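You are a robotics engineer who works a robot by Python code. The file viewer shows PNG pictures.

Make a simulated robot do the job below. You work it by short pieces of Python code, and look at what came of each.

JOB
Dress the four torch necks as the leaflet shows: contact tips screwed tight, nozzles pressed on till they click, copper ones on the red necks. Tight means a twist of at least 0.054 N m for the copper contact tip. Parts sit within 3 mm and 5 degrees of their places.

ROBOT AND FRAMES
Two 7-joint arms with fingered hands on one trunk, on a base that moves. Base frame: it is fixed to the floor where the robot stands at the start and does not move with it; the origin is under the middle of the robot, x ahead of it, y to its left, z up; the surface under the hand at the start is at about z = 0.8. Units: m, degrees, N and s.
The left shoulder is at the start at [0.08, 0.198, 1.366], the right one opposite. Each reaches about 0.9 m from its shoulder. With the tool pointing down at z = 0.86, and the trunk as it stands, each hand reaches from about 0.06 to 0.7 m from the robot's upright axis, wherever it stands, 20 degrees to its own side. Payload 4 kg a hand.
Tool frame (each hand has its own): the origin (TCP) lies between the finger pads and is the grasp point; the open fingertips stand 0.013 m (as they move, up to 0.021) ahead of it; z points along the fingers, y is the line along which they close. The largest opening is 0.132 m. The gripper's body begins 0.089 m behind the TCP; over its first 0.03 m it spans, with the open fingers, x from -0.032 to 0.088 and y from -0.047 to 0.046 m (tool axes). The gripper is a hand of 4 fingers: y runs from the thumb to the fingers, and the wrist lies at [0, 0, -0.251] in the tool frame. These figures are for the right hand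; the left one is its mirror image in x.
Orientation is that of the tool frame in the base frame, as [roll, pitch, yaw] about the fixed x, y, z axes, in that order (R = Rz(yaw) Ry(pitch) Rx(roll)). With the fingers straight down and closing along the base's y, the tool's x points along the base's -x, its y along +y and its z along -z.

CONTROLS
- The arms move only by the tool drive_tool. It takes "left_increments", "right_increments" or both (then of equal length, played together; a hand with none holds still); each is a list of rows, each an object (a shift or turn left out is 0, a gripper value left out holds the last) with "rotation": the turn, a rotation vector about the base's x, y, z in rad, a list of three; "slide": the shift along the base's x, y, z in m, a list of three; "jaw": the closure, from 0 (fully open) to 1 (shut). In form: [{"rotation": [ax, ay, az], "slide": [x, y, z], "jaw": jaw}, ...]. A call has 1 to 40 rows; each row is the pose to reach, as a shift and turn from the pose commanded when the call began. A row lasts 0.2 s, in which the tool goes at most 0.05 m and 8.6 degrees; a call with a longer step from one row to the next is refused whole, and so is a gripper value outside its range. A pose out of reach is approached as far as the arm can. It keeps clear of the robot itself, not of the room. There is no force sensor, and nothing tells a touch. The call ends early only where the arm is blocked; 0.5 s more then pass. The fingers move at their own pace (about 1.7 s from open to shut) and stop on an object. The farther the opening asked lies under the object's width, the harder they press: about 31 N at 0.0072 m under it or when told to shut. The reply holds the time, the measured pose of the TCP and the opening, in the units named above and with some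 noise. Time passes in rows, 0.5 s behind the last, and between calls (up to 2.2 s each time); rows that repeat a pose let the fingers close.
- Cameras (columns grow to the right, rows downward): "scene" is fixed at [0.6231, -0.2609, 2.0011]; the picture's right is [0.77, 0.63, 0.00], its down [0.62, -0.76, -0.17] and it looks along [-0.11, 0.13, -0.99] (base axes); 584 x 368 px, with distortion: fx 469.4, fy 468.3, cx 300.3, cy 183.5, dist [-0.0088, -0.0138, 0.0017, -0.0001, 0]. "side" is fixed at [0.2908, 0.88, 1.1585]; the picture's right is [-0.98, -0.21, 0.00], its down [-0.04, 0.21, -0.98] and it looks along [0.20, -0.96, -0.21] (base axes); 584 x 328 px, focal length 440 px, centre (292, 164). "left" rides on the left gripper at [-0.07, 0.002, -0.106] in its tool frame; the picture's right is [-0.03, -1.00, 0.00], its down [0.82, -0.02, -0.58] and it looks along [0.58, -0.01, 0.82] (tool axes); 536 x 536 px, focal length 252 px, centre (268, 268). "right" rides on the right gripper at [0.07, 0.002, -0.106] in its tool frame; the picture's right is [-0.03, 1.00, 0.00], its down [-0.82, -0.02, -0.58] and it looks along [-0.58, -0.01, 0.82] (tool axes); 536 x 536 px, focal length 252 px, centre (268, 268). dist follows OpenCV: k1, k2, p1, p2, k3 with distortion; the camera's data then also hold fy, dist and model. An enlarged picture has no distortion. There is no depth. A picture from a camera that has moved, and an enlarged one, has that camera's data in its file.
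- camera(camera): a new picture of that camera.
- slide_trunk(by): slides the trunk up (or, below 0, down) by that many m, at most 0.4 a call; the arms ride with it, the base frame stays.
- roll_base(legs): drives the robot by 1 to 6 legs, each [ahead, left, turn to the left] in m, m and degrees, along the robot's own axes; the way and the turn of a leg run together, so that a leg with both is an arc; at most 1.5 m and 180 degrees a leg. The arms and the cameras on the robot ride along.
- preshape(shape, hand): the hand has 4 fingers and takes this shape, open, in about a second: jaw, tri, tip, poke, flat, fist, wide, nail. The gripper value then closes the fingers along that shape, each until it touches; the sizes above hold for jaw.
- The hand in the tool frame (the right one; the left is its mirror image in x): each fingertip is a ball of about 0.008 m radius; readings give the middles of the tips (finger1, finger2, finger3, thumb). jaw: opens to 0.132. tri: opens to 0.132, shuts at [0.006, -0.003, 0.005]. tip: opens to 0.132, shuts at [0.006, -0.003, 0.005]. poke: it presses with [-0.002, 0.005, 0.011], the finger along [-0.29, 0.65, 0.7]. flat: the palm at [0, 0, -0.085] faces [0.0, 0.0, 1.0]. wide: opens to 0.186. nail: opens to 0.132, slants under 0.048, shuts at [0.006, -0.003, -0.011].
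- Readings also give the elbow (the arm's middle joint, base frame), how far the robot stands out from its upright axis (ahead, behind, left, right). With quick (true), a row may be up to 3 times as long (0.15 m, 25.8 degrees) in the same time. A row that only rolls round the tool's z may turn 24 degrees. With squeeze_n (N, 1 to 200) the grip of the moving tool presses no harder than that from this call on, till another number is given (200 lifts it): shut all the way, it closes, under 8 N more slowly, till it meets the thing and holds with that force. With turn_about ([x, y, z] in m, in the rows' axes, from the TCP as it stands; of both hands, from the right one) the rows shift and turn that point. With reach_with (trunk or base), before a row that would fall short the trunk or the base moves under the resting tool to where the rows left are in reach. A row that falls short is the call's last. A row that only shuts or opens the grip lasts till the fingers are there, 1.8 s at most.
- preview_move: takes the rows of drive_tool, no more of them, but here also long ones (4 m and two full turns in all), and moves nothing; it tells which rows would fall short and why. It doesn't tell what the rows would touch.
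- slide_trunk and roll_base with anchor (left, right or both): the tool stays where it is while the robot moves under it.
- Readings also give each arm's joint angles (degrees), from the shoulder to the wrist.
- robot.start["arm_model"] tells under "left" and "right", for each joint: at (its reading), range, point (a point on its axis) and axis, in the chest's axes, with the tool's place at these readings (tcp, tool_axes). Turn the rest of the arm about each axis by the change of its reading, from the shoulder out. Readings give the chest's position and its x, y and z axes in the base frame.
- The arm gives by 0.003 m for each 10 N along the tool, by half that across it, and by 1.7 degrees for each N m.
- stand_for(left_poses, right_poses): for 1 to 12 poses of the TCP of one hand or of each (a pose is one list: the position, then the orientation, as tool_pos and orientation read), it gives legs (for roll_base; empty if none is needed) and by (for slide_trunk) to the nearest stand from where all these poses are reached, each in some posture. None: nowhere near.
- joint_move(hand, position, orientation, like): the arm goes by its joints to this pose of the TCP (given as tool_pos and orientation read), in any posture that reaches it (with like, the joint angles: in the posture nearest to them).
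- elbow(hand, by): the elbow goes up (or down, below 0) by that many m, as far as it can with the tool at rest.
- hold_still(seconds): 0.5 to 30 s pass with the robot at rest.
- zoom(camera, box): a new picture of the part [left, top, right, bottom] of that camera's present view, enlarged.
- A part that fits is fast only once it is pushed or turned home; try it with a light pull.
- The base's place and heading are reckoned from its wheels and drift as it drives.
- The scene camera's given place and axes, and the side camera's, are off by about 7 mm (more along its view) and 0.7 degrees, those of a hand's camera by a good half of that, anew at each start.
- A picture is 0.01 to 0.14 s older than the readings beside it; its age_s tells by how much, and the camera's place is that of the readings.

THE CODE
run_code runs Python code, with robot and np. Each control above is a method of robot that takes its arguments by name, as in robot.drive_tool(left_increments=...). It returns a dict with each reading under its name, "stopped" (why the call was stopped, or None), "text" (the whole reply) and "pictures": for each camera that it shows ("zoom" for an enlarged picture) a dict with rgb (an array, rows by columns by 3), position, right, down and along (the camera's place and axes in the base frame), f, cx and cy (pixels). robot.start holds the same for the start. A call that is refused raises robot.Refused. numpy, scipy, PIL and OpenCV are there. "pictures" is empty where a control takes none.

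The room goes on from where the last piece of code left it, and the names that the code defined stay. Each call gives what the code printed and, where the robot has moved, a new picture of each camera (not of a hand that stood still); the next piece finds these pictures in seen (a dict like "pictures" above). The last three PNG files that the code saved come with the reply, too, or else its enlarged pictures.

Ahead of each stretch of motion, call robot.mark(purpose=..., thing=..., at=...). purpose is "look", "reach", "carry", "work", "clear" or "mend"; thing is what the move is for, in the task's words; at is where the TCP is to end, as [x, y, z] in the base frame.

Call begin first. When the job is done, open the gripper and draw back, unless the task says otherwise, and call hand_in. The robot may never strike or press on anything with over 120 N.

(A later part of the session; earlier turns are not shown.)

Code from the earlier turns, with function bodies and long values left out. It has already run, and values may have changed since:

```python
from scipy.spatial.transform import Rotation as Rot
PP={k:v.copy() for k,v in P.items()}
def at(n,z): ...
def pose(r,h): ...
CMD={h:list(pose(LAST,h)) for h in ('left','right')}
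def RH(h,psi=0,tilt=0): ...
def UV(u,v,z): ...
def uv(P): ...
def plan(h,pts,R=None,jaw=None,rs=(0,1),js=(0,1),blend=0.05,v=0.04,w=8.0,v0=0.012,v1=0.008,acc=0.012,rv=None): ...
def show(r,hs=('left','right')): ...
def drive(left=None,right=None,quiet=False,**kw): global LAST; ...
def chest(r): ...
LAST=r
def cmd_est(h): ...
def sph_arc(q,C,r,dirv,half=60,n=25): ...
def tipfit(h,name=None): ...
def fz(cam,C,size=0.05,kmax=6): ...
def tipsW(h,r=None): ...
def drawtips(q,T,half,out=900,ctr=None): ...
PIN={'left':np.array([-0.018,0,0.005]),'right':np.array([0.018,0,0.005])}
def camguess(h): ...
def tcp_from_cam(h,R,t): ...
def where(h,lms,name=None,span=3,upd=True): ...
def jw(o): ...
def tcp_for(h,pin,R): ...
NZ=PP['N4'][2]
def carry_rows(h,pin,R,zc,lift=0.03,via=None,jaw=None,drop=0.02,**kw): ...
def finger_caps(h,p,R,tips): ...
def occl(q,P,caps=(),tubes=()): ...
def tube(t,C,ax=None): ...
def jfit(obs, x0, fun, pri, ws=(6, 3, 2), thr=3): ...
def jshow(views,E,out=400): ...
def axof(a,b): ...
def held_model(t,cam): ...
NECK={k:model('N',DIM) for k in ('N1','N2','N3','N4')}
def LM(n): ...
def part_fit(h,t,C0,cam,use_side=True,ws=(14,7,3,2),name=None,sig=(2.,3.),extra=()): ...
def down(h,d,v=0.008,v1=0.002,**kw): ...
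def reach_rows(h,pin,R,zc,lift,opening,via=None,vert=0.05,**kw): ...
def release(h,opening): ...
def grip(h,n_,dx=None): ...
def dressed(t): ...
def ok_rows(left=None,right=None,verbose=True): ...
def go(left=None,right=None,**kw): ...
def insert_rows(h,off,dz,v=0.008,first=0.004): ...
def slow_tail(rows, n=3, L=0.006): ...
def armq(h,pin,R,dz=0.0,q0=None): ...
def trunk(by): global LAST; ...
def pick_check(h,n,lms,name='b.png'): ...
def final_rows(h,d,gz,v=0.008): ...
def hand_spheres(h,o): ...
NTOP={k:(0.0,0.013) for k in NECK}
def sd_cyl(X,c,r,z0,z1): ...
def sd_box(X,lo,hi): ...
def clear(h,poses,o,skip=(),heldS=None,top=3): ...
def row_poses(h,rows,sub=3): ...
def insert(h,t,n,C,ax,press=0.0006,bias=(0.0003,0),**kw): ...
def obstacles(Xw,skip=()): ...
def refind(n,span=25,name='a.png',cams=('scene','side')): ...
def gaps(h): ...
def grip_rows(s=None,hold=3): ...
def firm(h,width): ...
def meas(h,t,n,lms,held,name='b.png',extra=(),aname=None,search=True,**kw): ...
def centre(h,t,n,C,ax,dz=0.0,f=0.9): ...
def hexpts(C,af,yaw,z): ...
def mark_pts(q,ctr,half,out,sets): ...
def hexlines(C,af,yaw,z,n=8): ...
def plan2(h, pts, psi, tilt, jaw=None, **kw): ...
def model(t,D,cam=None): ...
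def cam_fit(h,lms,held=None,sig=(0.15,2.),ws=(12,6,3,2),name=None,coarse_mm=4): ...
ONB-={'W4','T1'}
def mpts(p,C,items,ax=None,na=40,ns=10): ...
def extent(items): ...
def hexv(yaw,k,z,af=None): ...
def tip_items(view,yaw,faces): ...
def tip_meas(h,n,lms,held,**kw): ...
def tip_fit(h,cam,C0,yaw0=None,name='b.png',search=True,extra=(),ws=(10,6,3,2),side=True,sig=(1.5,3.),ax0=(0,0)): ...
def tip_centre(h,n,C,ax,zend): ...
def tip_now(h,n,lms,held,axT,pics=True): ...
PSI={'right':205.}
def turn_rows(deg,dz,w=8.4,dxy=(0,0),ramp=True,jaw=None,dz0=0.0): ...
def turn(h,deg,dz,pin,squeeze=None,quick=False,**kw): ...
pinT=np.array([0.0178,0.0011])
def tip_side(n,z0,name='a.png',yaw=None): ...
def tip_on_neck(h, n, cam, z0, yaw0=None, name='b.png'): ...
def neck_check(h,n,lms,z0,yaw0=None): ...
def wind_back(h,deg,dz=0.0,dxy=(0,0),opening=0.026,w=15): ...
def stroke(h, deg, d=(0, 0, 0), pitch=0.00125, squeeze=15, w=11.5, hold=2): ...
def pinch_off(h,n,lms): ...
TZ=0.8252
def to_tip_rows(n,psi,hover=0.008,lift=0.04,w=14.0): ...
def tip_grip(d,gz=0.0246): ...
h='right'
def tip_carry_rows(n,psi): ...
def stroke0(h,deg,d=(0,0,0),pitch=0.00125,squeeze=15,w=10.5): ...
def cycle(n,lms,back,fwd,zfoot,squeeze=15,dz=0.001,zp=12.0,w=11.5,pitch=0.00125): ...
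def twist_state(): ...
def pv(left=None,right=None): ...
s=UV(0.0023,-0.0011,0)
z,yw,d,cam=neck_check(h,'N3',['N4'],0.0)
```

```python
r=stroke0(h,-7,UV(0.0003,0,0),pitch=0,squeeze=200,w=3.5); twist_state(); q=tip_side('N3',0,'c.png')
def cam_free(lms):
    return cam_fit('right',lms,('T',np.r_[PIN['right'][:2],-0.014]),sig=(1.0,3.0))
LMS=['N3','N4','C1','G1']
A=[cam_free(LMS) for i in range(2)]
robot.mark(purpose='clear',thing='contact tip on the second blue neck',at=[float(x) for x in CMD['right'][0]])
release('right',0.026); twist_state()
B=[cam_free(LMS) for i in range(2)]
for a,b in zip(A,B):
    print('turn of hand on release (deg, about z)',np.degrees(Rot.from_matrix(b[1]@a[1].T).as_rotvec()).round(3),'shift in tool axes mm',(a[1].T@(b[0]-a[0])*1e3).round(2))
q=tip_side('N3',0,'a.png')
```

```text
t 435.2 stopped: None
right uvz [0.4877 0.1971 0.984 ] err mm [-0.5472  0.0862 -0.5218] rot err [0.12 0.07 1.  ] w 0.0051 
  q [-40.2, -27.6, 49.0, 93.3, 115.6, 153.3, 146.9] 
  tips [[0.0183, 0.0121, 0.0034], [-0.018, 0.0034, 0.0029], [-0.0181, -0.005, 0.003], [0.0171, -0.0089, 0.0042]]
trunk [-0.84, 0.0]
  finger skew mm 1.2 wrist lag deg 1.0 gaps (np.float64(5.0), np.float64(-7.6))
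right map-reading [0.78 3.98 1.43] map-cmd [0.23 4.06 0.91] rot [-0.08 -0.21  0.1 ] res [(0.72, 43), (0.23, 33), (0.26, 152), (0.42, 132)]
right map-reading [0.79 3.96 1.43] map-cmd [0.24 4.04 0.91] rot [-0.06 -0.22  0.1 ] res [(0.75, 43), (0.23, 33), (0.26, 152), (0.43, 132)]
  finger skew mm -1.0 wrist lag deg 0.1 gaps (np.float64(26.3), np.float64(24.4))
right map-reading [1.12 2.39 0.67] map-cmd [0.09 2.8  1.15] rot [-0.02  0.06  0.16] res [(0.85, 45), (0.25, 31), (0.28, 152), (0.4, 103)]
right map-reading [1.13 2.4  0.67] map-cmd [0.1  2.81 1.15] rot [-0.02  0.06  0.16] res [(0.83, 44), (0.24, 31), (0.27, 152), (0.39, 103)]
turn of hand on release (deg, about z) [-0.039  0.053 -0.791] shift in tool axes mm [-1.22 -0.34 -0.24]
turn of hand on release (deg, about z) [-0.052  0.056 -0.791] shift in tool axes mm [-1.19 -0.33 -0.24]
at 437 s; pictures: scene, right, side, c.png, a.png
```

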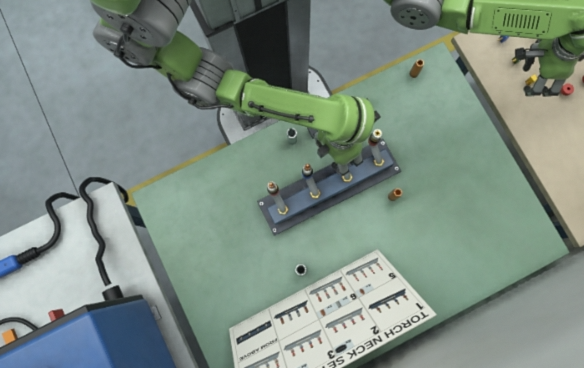

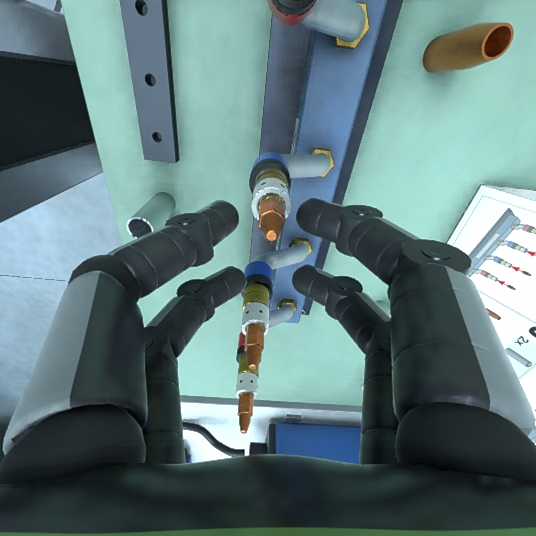

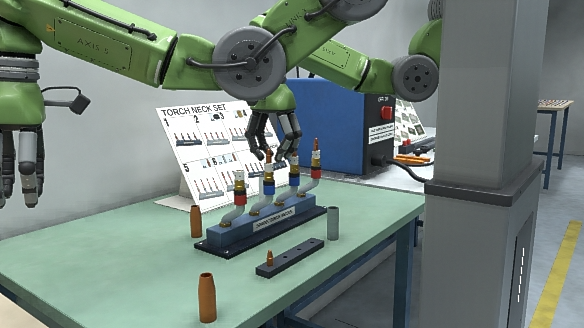

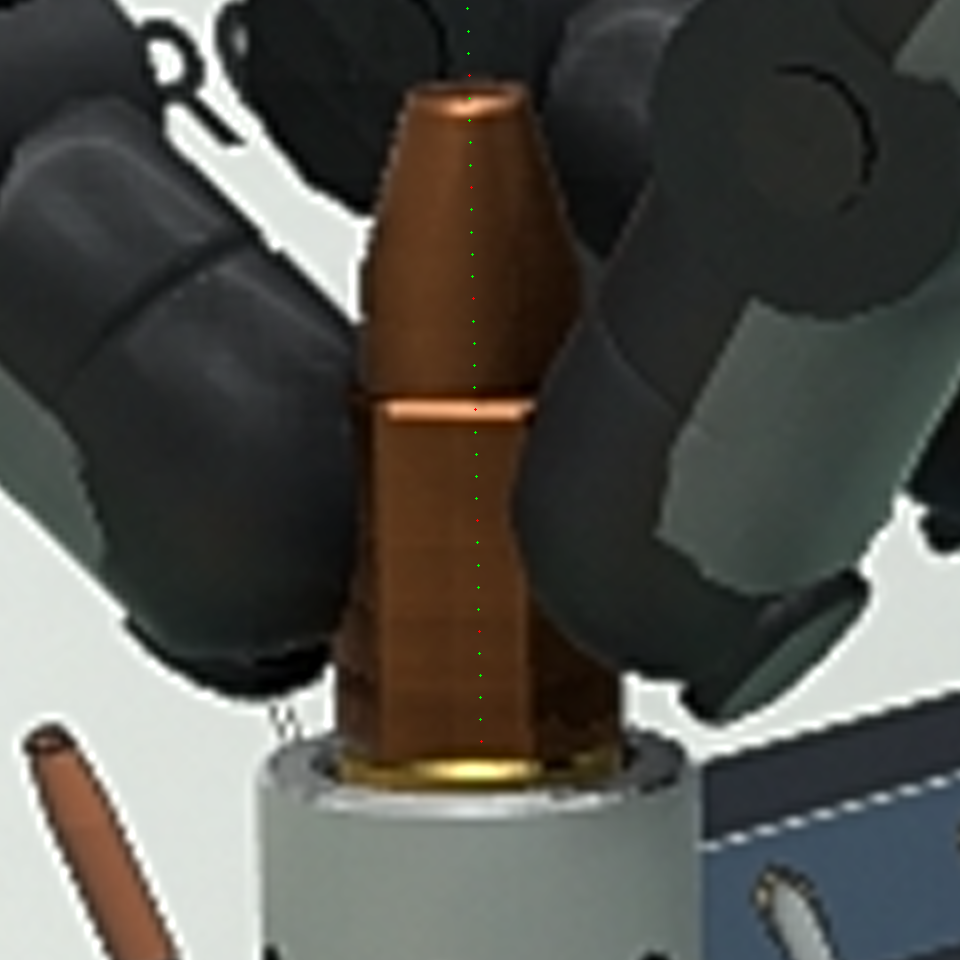

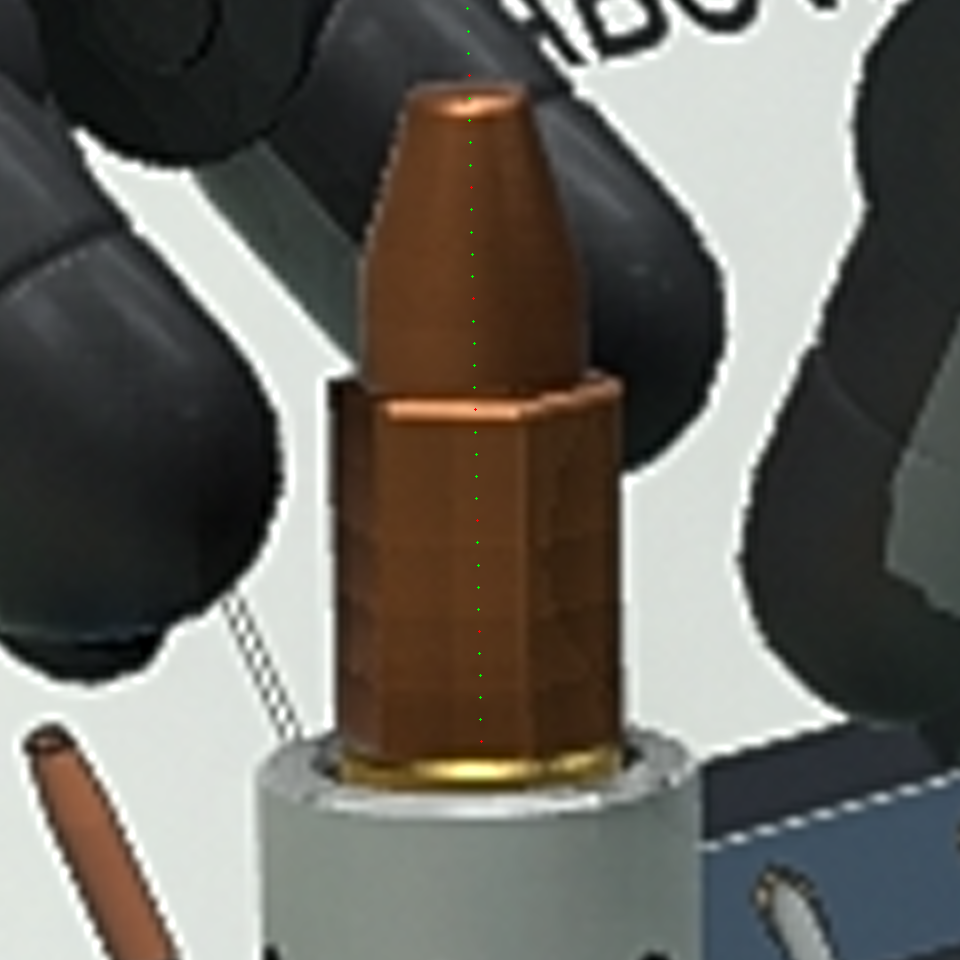

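```python
NTOP['N3']=(0.0295,0.0064); NECK['N3']=dressed('T')
rows=to_tip_rows('T4',268)
c=clear('right',row_poses('right',rows)[12:],0.026,skip=('T4',),top=5); print(len(rows),c)
assert c[0][1]>=5
robot.mark(purpose='reach',thing='fourth contact tip',at=[float(x) for x in tcp_for('right',at('T4',TZ),RH('right',268))])
r=go(right=rows,quick=True,squeeze_n=8); PSI['right']=268
cam,d=pick_check('right','T4',['C2','G1'])
```

```text
34 [('rack', 10, 89), ('N3', 25, 11), ('N4', 37, 77), ('N2', 51, 0), ('bar', 66, 89)]
t 444.0 stopped: None
right uvz [0.3732 0.3308 0.8363] err mm [-1.3286  0.6432 -0.5   ] rot err [-0.  -0.   0.1] w 0.0261 
  q [-70.0, -26.9, 66.8, 41.0, 150.5, 96.9, -137.5] 
  tips [[0.0177, 0.0213, 0.0048], [-0.017, 0.0213, 0.0059], [-0.0178, -0.0207, 0.0043], [0.0187, -0.021, 0.0044]]
trunk [-0.84, 0.0]
right map-reading [0.5  3.1  2.36] map-cmd [-0.83  3.74  1.86] rot [ 0.04 -0.02  0.02] res [(0.57, 59), None, (0.25, 39)]
pinch - part foot (mm) [-2.7481  0.6439 32.2575]
at 444 s; pictures: scene, right, side, b.png
```

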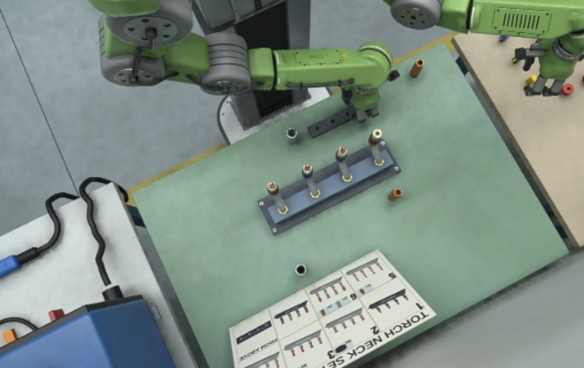

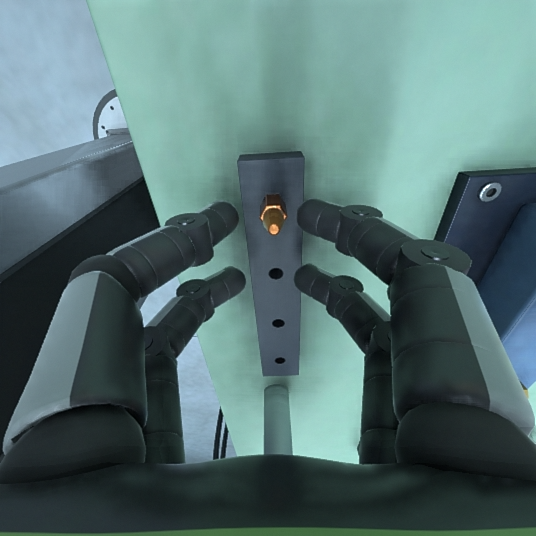

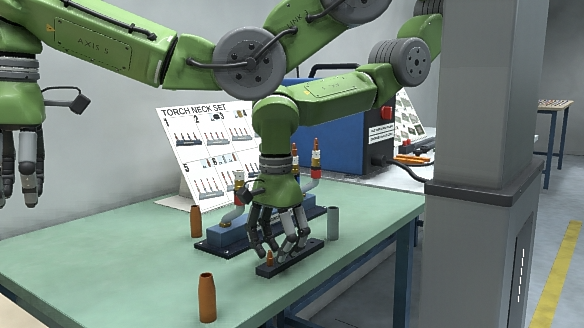

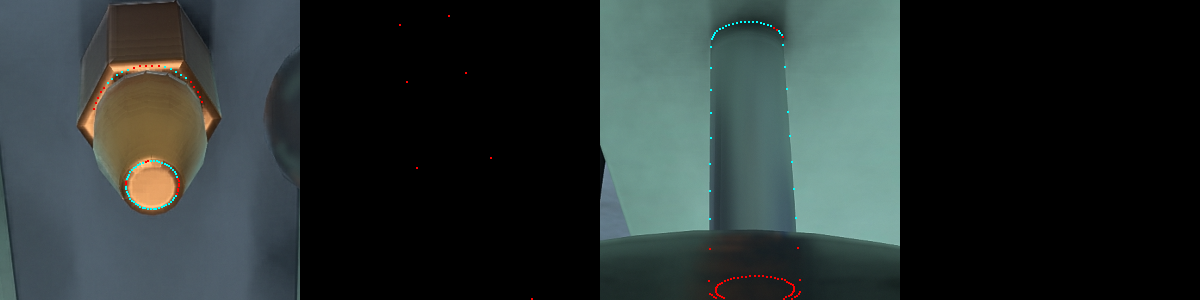

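```python
d[0]=-1.9
r=tip_grip(d)
rows=tip_carry_rows('N4',246)
c=clear(h,row_poses(h,rows),0.008,skip=('T4','rack'),heldS=np.array([[0.018,0,0.02,0.005]]),top=5); print(len(rows),c)
assert c[0][1]>=3
robot.mark(purpose='carry',thing='fourth contact tip',at=[float(x) for x in tcp_for(h,at('N4',NZ+0.015),RH(h,246))])
r=go(right=rows); PSI[h]=246; ONB.discard('T4')
C,ax,yaw,held,cam=tip_meas(h,'N4',['C1','N3'],np.array([0.018,0.0005,-0.0155]))
```

```text
t 446.8 stopped: None
right uvz [0.3743 0.3287 0.8286] err mm [-1.4354 -0.8761 -0.5425] rot err [-0.  -0.   0.1] w 0.0079 
  q [-69.6, -26.3, 65.4, 40.6, 151.1, 95.5, -137.2] 
  tips [[0.0179, 0.0131, 0.005], [-0.0175, 0.0112, 0.002], [-0.018, -0.0007, 0.0019], [0.0188, -0.0101, 0.0046]]
trunk [-0.84, 0.0]
right gaps 7.2 -4.1
16 [('N4', 6, 47), ('N3', 33, 47), ('bar', 68, 0), ('C2', 111, 0), ('N2', 119, 47)]
t 450.3 stopped: None
right uvz [0.4777 0.2901 0.9993] err mm [-0.2125  0.9826 -0.3783] rot err [-0.14  0.01  0.1 ] w 0.0073 
  q [-52.2, -35.5, 91.6, 45.0, 135.3, 126.2, -148.4] 
  tips [[0.0179, 0.0131, 0.005], [-0.0176, 0.0119, 0.0035], [-0.018, -0.0007, 0.0019], [0.0188, -0.0101, 0.0046]]
trunk [-0.84, 0.0]
right map-reading [0.78 0.99 1.04] map-cmd [0.57 1.98 0.67] rot [ 0.01 -0.04  0.08] res [(0.42, 73), (0.2, 152), (0.46, 19)]
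tip: tilt u,v [-0.06  1.44] yaw 30.2 in tool [ 19.94   1.68 -16.23] res [(0.95, 112), (0.43, 70)] [(np.float32(11.5), 30), (np.float32(11.5), 44), (np.float32(11.4), 42), (np.float32(11.4), 25)]
  thread end-neck [ 0.55 -0.74  8.98] hex foot-neck [ 0.55 -0.54 16.97]
at 450 s; pictures: scene, right, side, b.png
```

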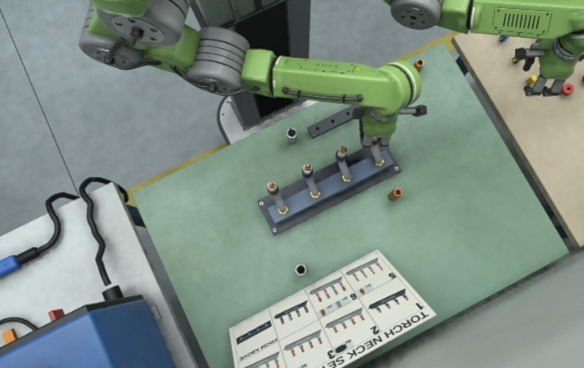

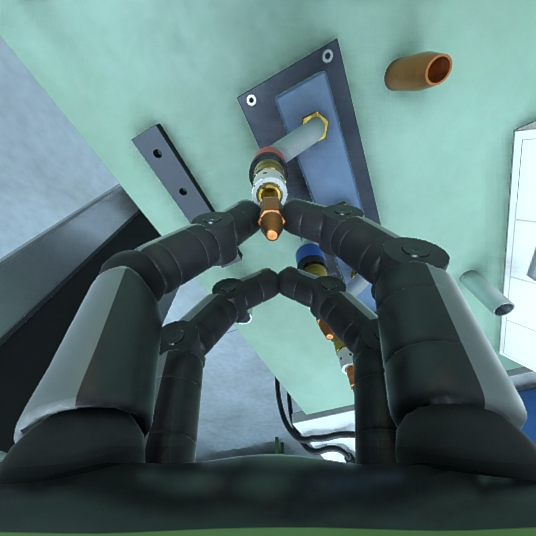

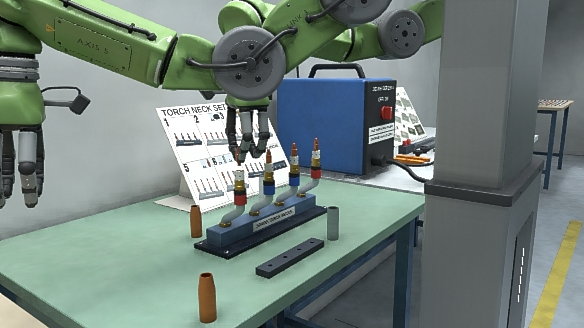

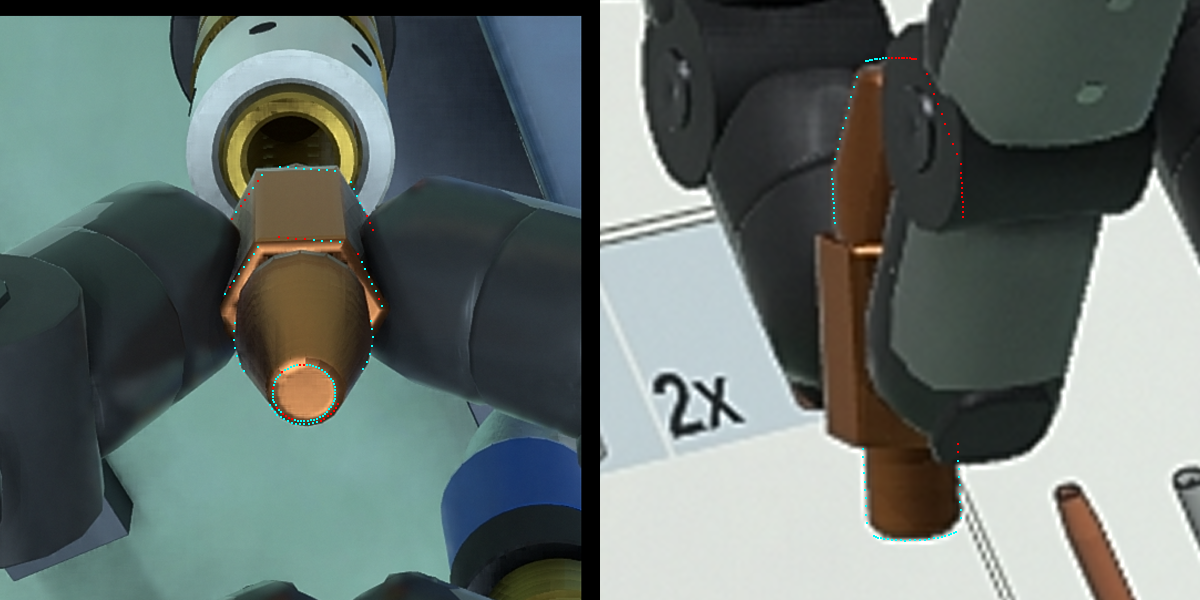

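```python
axT=cam[1].T@ax
r=tip_centre(h,'N4',C,ax,0.0022)
C,ax,cam=tip_now(h,'N4',['C1','N3'],held,axT)
```

```text
t 451.3 stopped: None
right uvz [0.476  0.2877 0.9934] err mm [-1.3032 -2.1622  0.4989] rot err [-0.14  0.01  0.1 ] w 0.0073 
  q [-52.4, -33.9, 87.2, 49.1, 134.0, 128.4, -149.6] 
  tips [[0.0179, 0.0131, 0.005], [-0.0176, 0.0119, 0.0035], [-0.018, -0.0007, 0.0019], [0.0188, -0.0101, 0.0046]]
trunk [-0.838, 0.002]
right map-reading [1.47 4.39 0.34] map-cmd [0.16 2.23 0.83] rot [ 0.03 -0.06  0.04] res [(0.69, 46), (0.17, 152), (0.7, 20)]
  if unslipped: thread end-neck [-0.42  0.27  2.38] hex foot [-0.43  0.47 10.37] gaps (np.float64(7.2), np.float64(-3.4))
at 451 s; pictures: scene, right, side, b.png
```

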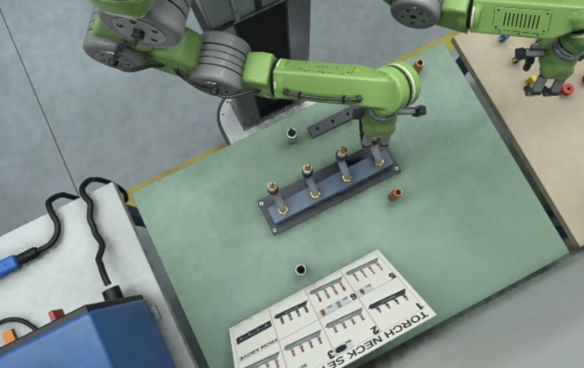

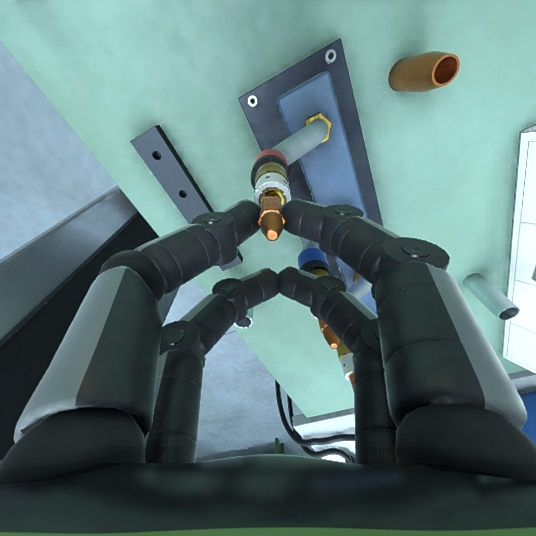

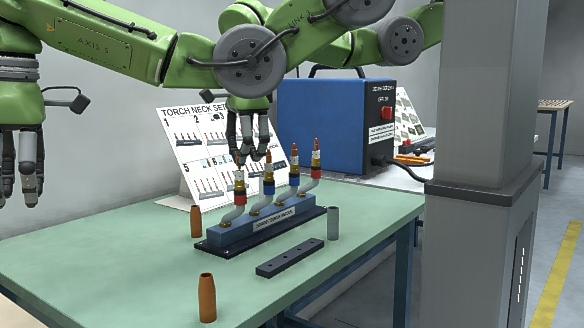

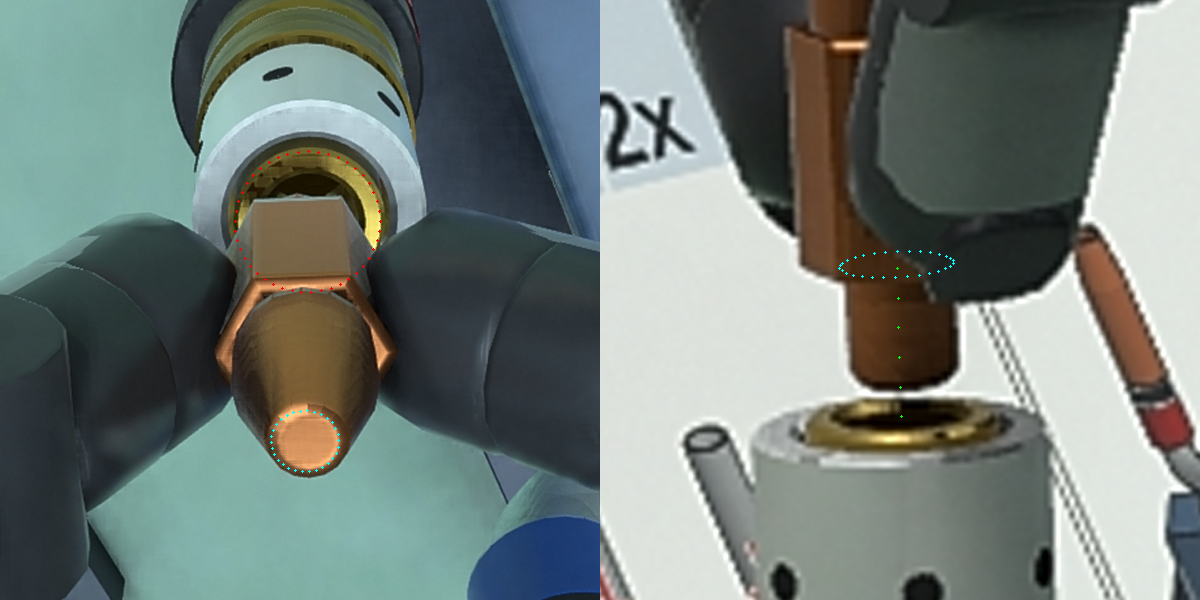

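```python
s=UV(0.0002,-0.0001,0); rows=[{'slide':[s[0]*a,s[1]*a,-z*1e-3]} for a,z in ((0.6,0.5),(1,1.4),(1,2.5),(1,3.7),(1,4.9),(1,5.9),(1,6.6))]
r=go(right=rows)
C,ax,cam=tip_now(h,'N4',['C1','N3'],held,axT)
```

```text
t 452.9 stopped: None
right uvz [0.4778 0.2903 0.9873] err mm [0.2813 0.5195 0.9989] rot err [-0.15 -0.13 -0.  ] w 0.007 
  q [-52.4, -33.5, 86.2, 49.2, 134.6, 127.3, -148.8] 
  tips [[0.0179, 0.0131, 0.005], [-0.0176, 0.0119, 0.0035], [-0.018, -0.0007, 0.0019], [0.0175, -0.0093, 0.005]]
trunk [-0.838, 0.002]
right map-reading [0.29 1.84 1.09] map-cmd [0.57 2.36 2.09] rot [ 0.02 -0.04 -0.01] res [(0.73, 46), (0.2, 152), (0.56, 19)]
  if unslipped: thread end-neck [ 0.25  0.31 -2.94] hex foot [0.23 0.5  5.06] gaps (np.float64(6.4), np.float64(-3.4))
at 453 s; pictures: scene, right, side, b.png
```

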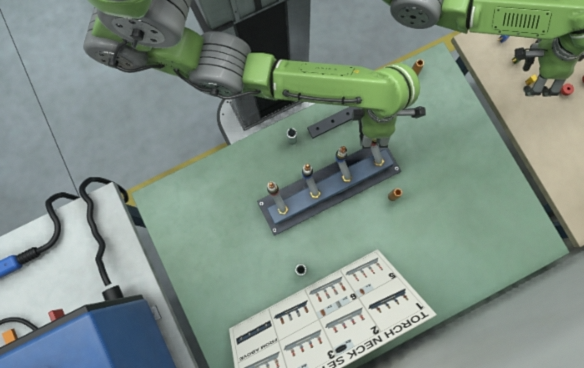

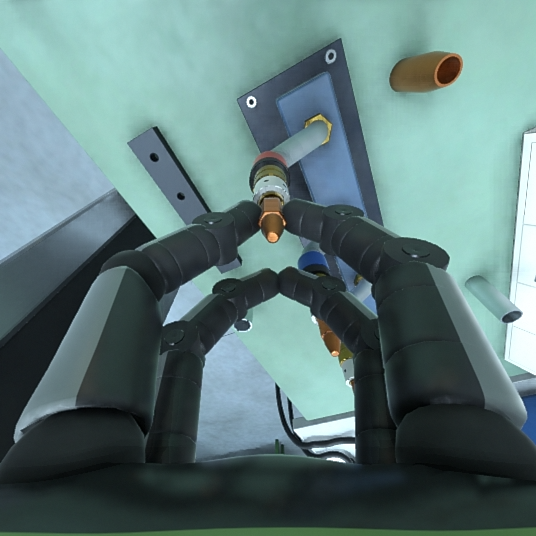

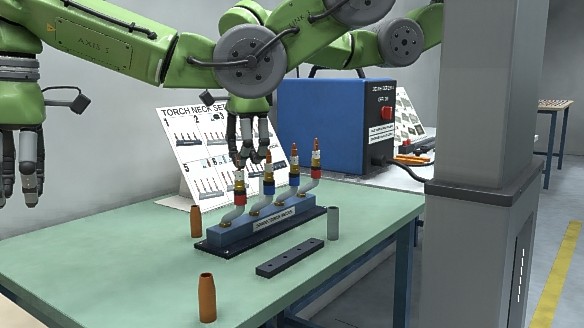

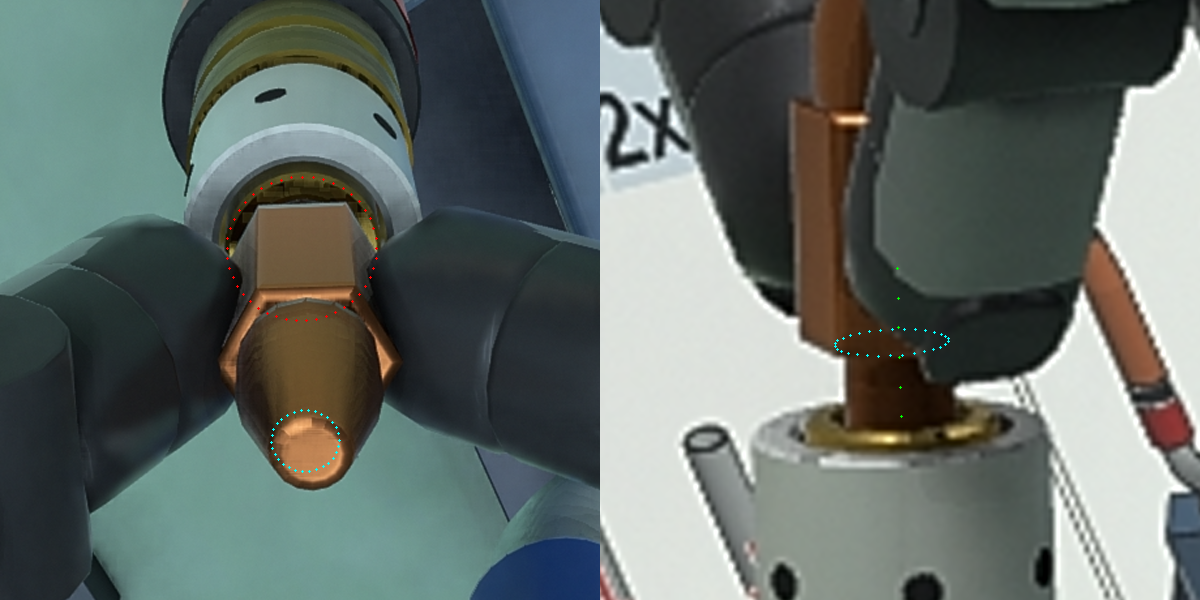

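```python
pin_act=cam[1].T@(PP['N4']-cam[0]); print(pin_act, LAST["right joints allow a turn about the tool's z of"])
pinT0=tuple(pinT); pinT=(float(pin_act[0])*0.7+0.3*pinT0[0],float(pin_act[1]))
robot.mark(purpose='work',thing='contact tip on the second red neck',at=[float(x) for x in tcp_for(h,at('N4',NZ+0.012),RH(h,-80))])
try: r=stroke0(h,-326)
finally: pinT=pinT0
print(r["right joints allow a turn about the tool's z of"])
z,yw,d,cam=neck_check(h,'N4',['C1','N3'],0.004)
```

```text
[0.0188 0.0019 0.0183] [350.0, -20.0]
t 460.2 stopped: None
right uvz [0.4874 0.2868 0.9859] err mm [-0.7567 -0.5727  0.7309] rot err [ 0.17 -0.15 -0.2 ] w 0.0053 
  q [-50.7, -8.7, 35.9, 89.8, 110.9, 158.5, 151.8] 
  tips [[0.0179, 0.0131, 0.005], [-0.0181, 0.0093, 0.0027], [-0.0177, 0.0001, 0.0013], [0.0183, -0.009, 0.005]]
trunk [-0.838, 0.002]
[20.0, -350.0]
right map-reading [1.53 2.65 1.24] map-cmd [0.77 2.08 1.97] rot [0.09 0.1  0.1 ] res [(0.82, 44), (0.24, 152), (0.55, 29)]
  tip on neck: hex foot z 2.83 play [0.02 0.  ] yaw 13.1 yaw-psi 33.1 [(1.45, 107)]
  pinch-neck top [-0.6  -1.31 12.15] gaps (np.float64(6.1), np.float64(-6.8))
at 460 s; pictures: scene, right, side, b.png, a.png
```

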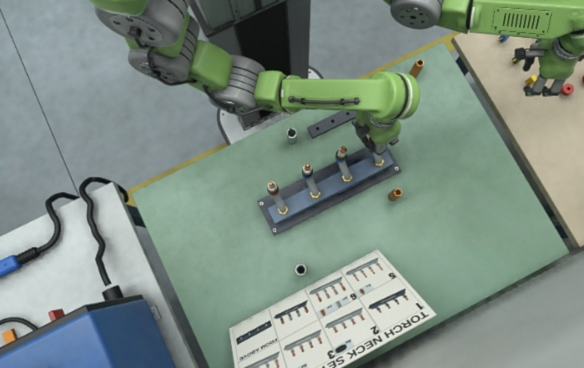

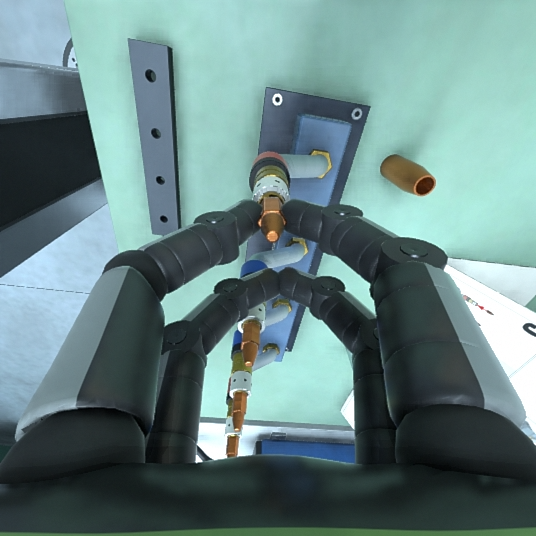

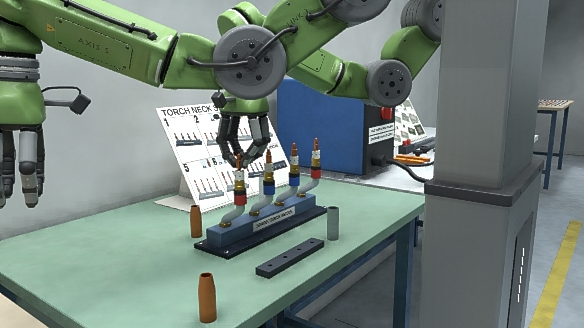

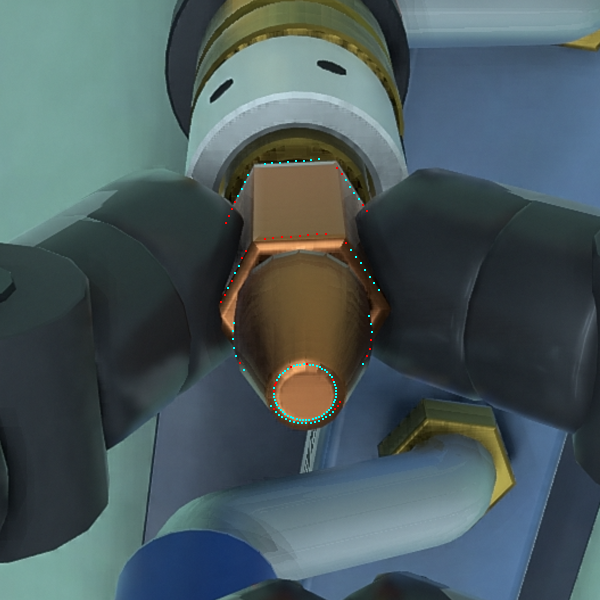

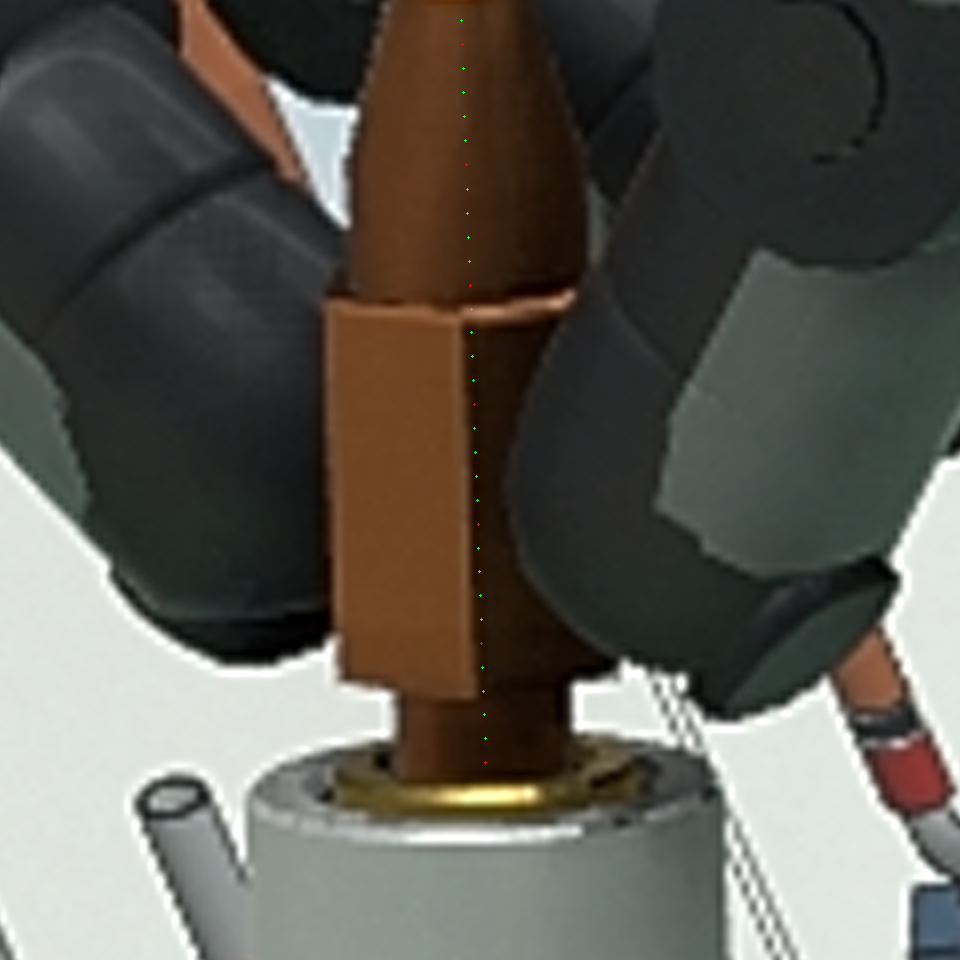

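```python
DCm=UV(0.0010,0.0026,0.0013)
def cycle(n,lms,back,fwd,zfoot,squeeze=15,dz=0.001,zp=12.0,w=11.5,pitch=0.00125):
    h='right'; pin=np.r_[pinT,0.005]
    dc=lambda:uv(CMD[h][0]+DCm+CMD[h][1]@pin-PP[n])*1e3
    d0=dc(); wind_back(h,back,dz=dz,dxy=UV(-d0[0]*0.8e-3,-d0[1]*0.8e-3,0)[:2])
    d,cam=pinch_off(h,n,lms); d1=dc(); mr=uv(cam[0]-pose(LAST,h)[0])*1e3
    k=0.5 if np.hypot(mr[0]-1.3,mr[1]-2.4)<2.2 else 0.0
    d=k*d+(1-k)*d1; print('  used',d.round(2),k); assert np.abs(d[:2]).max()<3
    dd=UV(-d[0]*1e-3,-d[1]*1e-3,float(np.clip(zp-d[2],-1.5,1.5))*1e-3)
    r=stroke(h,-fwd,dd,squeeze=squeeze,w=w,pitch=pitch)
    assert 2<gaps(h)[0]<9, gaps(h)
    return neck_check(h,n,lms,zfoot)
robot.mark(purpose='work',thing='contact tip on the second red neck',at=[float(x) for x in CMD[h][0]])
YW=[yw]
for zf in (0.0029,0.0019,0.0009):
    z,yw,d,cam=cycle('N4',['C1','N3'],300,300,zf,zp=12.3,dz=0.0008); YW.append(yw)
print(np.round(np.array(YW)%60,1))
```

```text
t 466.1 stopped: None
right uvz [0.4726 0.2953 0.9854] err mm [ 0.5208  0.1809 -0.5691] rot err [ 0.11  0.34 -0.  ] w 0.0259 
  q [-53.3, -31.9, 83.0, 50.8, 134.7, 127.6, -122.0] 
  tips [[0.0178, 0.021, 0.0051], [-0.0189, 0.0201, 0.0052], [-0.0174, -0.0219, 0.0051], [0.0187, -0.0203, 0.0046]]
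trunk [-0.838, 0.002]
right map-reading [5.11 3.29 0.37] map-cmd [ 5.63  3.47 -0.2 ] rot [ 0.03 -0.   -0.  ] res [(0.4, 38), (1.09, 10), None]
  pinch-neck top [ 4.51  0.71 10.6 ] gaps (np.float64(25.3), np.float64(26.0))
  used [-0.09 -0.16 12.19] 0.0
t 473.9 stopped: None
right uvz [0.4882 0.2877 0.9836] err mm [-0.3272 -0.4402 -1.4366] rot err [ 0.03  0.1  -0.2 ] w 0.0041 
  q [-50.8, -3.8, 27.2, 94.8, 104.8, 165.1, 145.7] 
  tips [[0.0185, 0.0111, 0.0042], [-0.0176, 0.0045, 0.004], [-0.0179, -0.0054, 0.0038], [0.0181, -0.0091, 0.0048]]
trunk [-0.838, 0.002]
right map-reading [1.27 4.07 1.3 ] map-cmd [ 0.94  3.63 -0.14] rot [ 0.05  0.01 -0.1 ] res [(0.52, 26), (0.14, 152), (1.35, 1)]
  tip on neck: hex foot z 0.16 play [0.02 0.01] yaw 14.0 yaw-psi 34.0 [(1.18, 68)]
  pinch-neck top [-0.04  1.04  9.83] gaps (np.float64(4.2), np.float64(-6.1))
t 479.8 stopped: None
right uvz [0.4729 0.2961 0.9843] err mm [ 0.634   0.7703 -1.5366] rot err [-0.03  0.1   0.2 ] w 0.0259 
  q [-53.4, -32.3, 84.0, 49.8, 134.9, 127.0, -121.8] 
  tips [[0.0182, 0.0208, 0.0048], [-0.0178, 0.0217, 0.0053], [-0.0185, -0.0212, 0.0049], [0.018, -0.0206, 0.0045]]
trunk [-0.84, 0.0]
right map-reading [1.03 2.36 2.49] map-cmd [1.66 3.13 0.96] rot [ 0.01 -0.01  0.07] res [(0.56, 43), (0.19, 30), (1.14, 2)]
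  pinch-neck top [ 0.63  0.55 11.69] gaps (np.float64(25.4), np.float64(26.9))
  used [ 0.32  0.28 11.87] 0.5
t 487.6 stopped: None
right uvz [0.4882 0.2884 0.9844] err mm [-0.0793  0.466  -0.8232] rot err [-0.1   0.03 -0.2 ] w 0.0039 
  q [-51.0, -8.5, 36.0, 88.4, 112.0, 156.9, 153.4] 
  tips [[0.0185, 0.0117, 0.0046], [-0.0188, 0.0057, 0.0042], [-0.0183, -0.0056, 0.004], [0.0185, -0.009, 0.0052]]
trunk [-0.84, 0.0]
right map-reading [1.09 2.14 0.71] map-cmd [ 1.01  2.61 -0.11] rot [-0.06  0.05  0.01] res [(0.52, 45), (0.25, 152), (0.54, 18)]
  tip on neck: hex foot z 1.4 play [ 0.02 -0.  ] yaw 11.8 yaw-psi 31.8 [(1.18, 103)]
  pinch-neck top [-0.25 -0.28  9.99] gaps (np.float64(4.7), np.float64(-4.7))
t 493.7 stopped: None
right uvz [0.4727 0.2959 0.9857] err mm [ 0.5574  0.6514 -0.3232] rot err [ 0.15 -0.17  0.2 ] w 0.0259 
  q [-53.3, -32.5, 84.4, 49.0, 135.7, 125.7, -121.1] 
  tips [[0.0184, 0.0201, 0.005], [-0.0171, 0.0203, 0.0052], [-0.0177, -0.0201, 0.0055], [0.0194, -0.0203, 0.0048]]
trunk [-0.84, 0.0]
right map-reading [1.36 3.09 1.58] map-cmd [1.92 3.74 1.26] rot [-0.01 -0.03  0.12] res [(0.61, 43), (0.19, 32), (1.63, 3)]
  pinch-neck top [ 0.85  1.12 12.26] gaps (np.float64(24.4), np.float64(24.4))
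  used [ 0.39  0.53 12.25] 0.5
t 501.3 stopped: None
right uvz [0.4886 0.2889 0.9836] err mm [ 0.4786  1.2993 -1.4304] rot err [ 0.03  0.1  -0.  ] w 0.0051 
  q [-50.8, -9.2, 37.0, 88.0, 112.8, 156.3, 153.6] 
  tips [[0.0183, 0.0108, 0.004], [-0.0174, 0.0043, 0.005], [-0.0179, -0.0067, 0.0041], [0.0191, -0.01, 0.0041]]
trunk [-0.84, 0.0]
right map-reading [2.01 4.24 1.47] map-cmd [2.49 5.54 0.04] rot [ 0.03  0.05 -0.05] res [(0.62, 25), (0.12, 152), None]
  tip on neck: hex foot z -0.36 play [0. 0.] yaw 44.5 yaw-psi 4.5 [(0.99, 34)]
  pinch-neck top [ 1.01  2.35 10.  ] gaps (np.float64(4.8), np.float64(-5.0))
[13.1 14.  11.8 44.5]
at 501 s; pictures: scene, side, b.png, a.png
```

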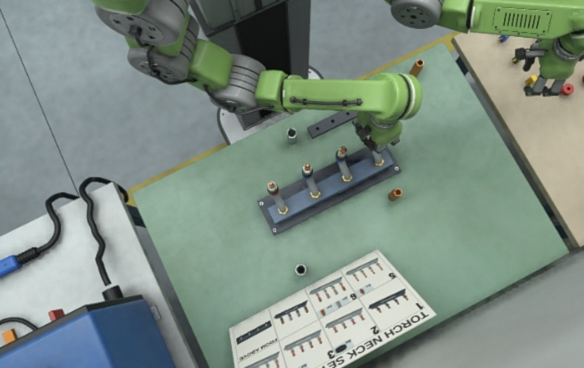

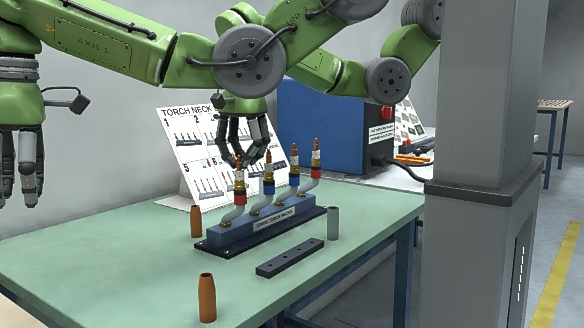

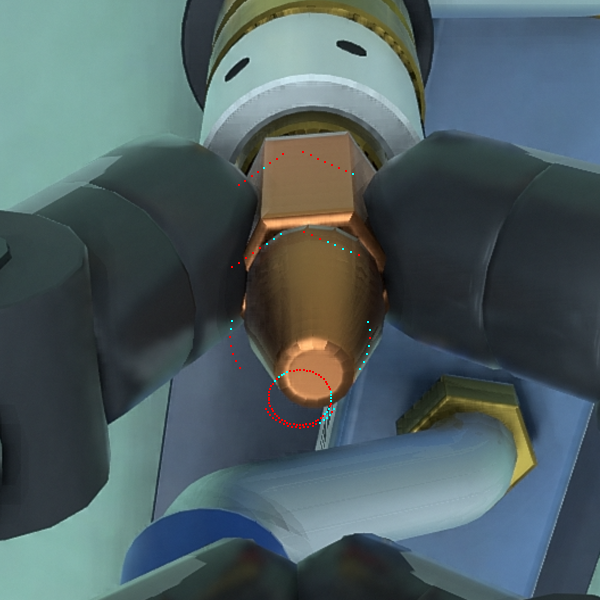

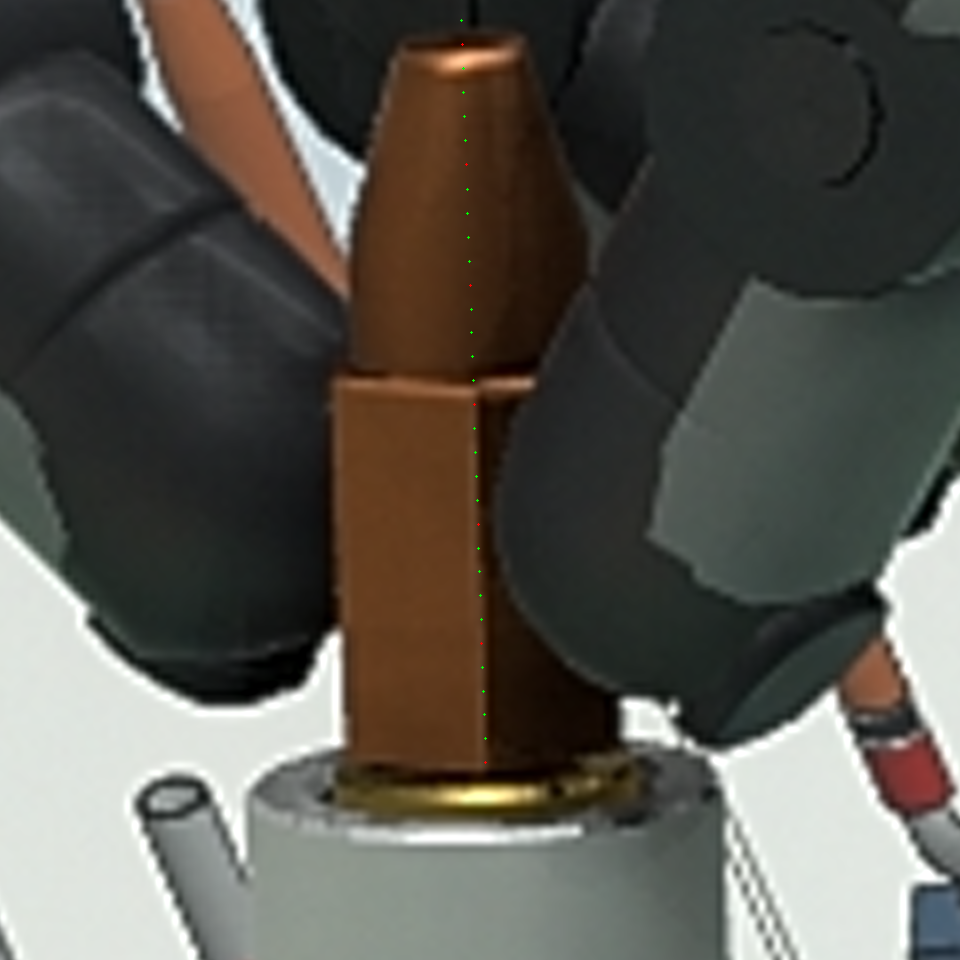

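```python
def tip_lm(z): return dressed('T')+[('c',.0021,z,-180,180,-1),('c',.0097,-0.001,-60,60,0)]
NECK['N4']=tip_lm(0.0303)
_=cam_fit(h,['N4','C1'],None,name='c.png')
robot.mark(purpose='work',thing='contact tip on the second red neck',at=[float(x) for x in CMD[h][0]])
NECK['N4']=tip_lm(0.0299)
z,yw,d,cam=cycle('N4',['C1'],240,210,0.0001,squeeze=20,zp=12.3,w=10,dz=0.0008); twist_state(); print(PSI)
```

```text
right map-reading [1.62 4.67 1.29] map-cmd [ 2.1   5.97 -0.14] rot [-0.05  0.07  0.11] res [(0.91, 58), (0.21, 152)]
t 506.4 stopped: None
right uvz [0.4705 0.3152 0.9861] err mm [0.4048 2.3493 0.2696] rot err [-0.    0.14  0.2 ] w 0.0263 
  q [-55.4, -26.2, 77.2, 51.8, 133.5, 129.2, -61.2] 
  tips [[0.0169, 0.0209, 0.005], [-0.0174, 0.0212, 0.0062], [-0.0179, -0.0211, 0.0049], [0.0197, -0.0206, 0.0047]]
trunk [-0.84, 0.0]
right map-reading [0.61 2.09 0.06] map-cmd [1.02 4.44 0.33] rot [-0.1  -0.03 -0.03] res [(0.41, 66), None]
  pinch-neck top [-0.07  1.78 11.02] gaps (np.float64(25.5), np.float64(26.3))
  used [-0.08  0.83 11.53] 0.5
t 513.2 stopped: None
right uvz [0.4968 0.2907 0.9861] err mm [-0.3547  0.0759  0.233 ] rot err [ 0.22 -0.04 -0.  ] w 0.005 
  q [-50.0, -10.2, 41.6, 83.3, 116.3, 152.4, 126.4] 
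  tips [[0.0177, 0.0121, 0.0045], [-0.0179, 0.0046, 0.0043], [-0.0179, -0.0046, 0.0039], [0.0179, -0.01, 0.0032]]
trunk [-0.84, 0.0]
right map-reading [-0.22  5.27 -0.7 ] map-cmd [-0.57  5.35 -0.46] rot [ 0.05 -0.02  0.  ] res [(0.63, 39), (1.38, 15)]
  tip on neck: hex foot z 1.98 play [-0. -0.] yaw 47.3 yaw-psi 37.3 [(1.06, 32)]
  pinch-neck top [-1.59  1.82 10.41] gaps (np.float64(6.1), np.float64(-6.8))
  finger skew mm -0.2 wrist lag deg -0.0 gaps (np.float64(6.1), np.float64(-6.8))
{'right': -50, 'left': 60}
at 513 s; pictures: scene, right, side, c.png, b.png, a.png
```

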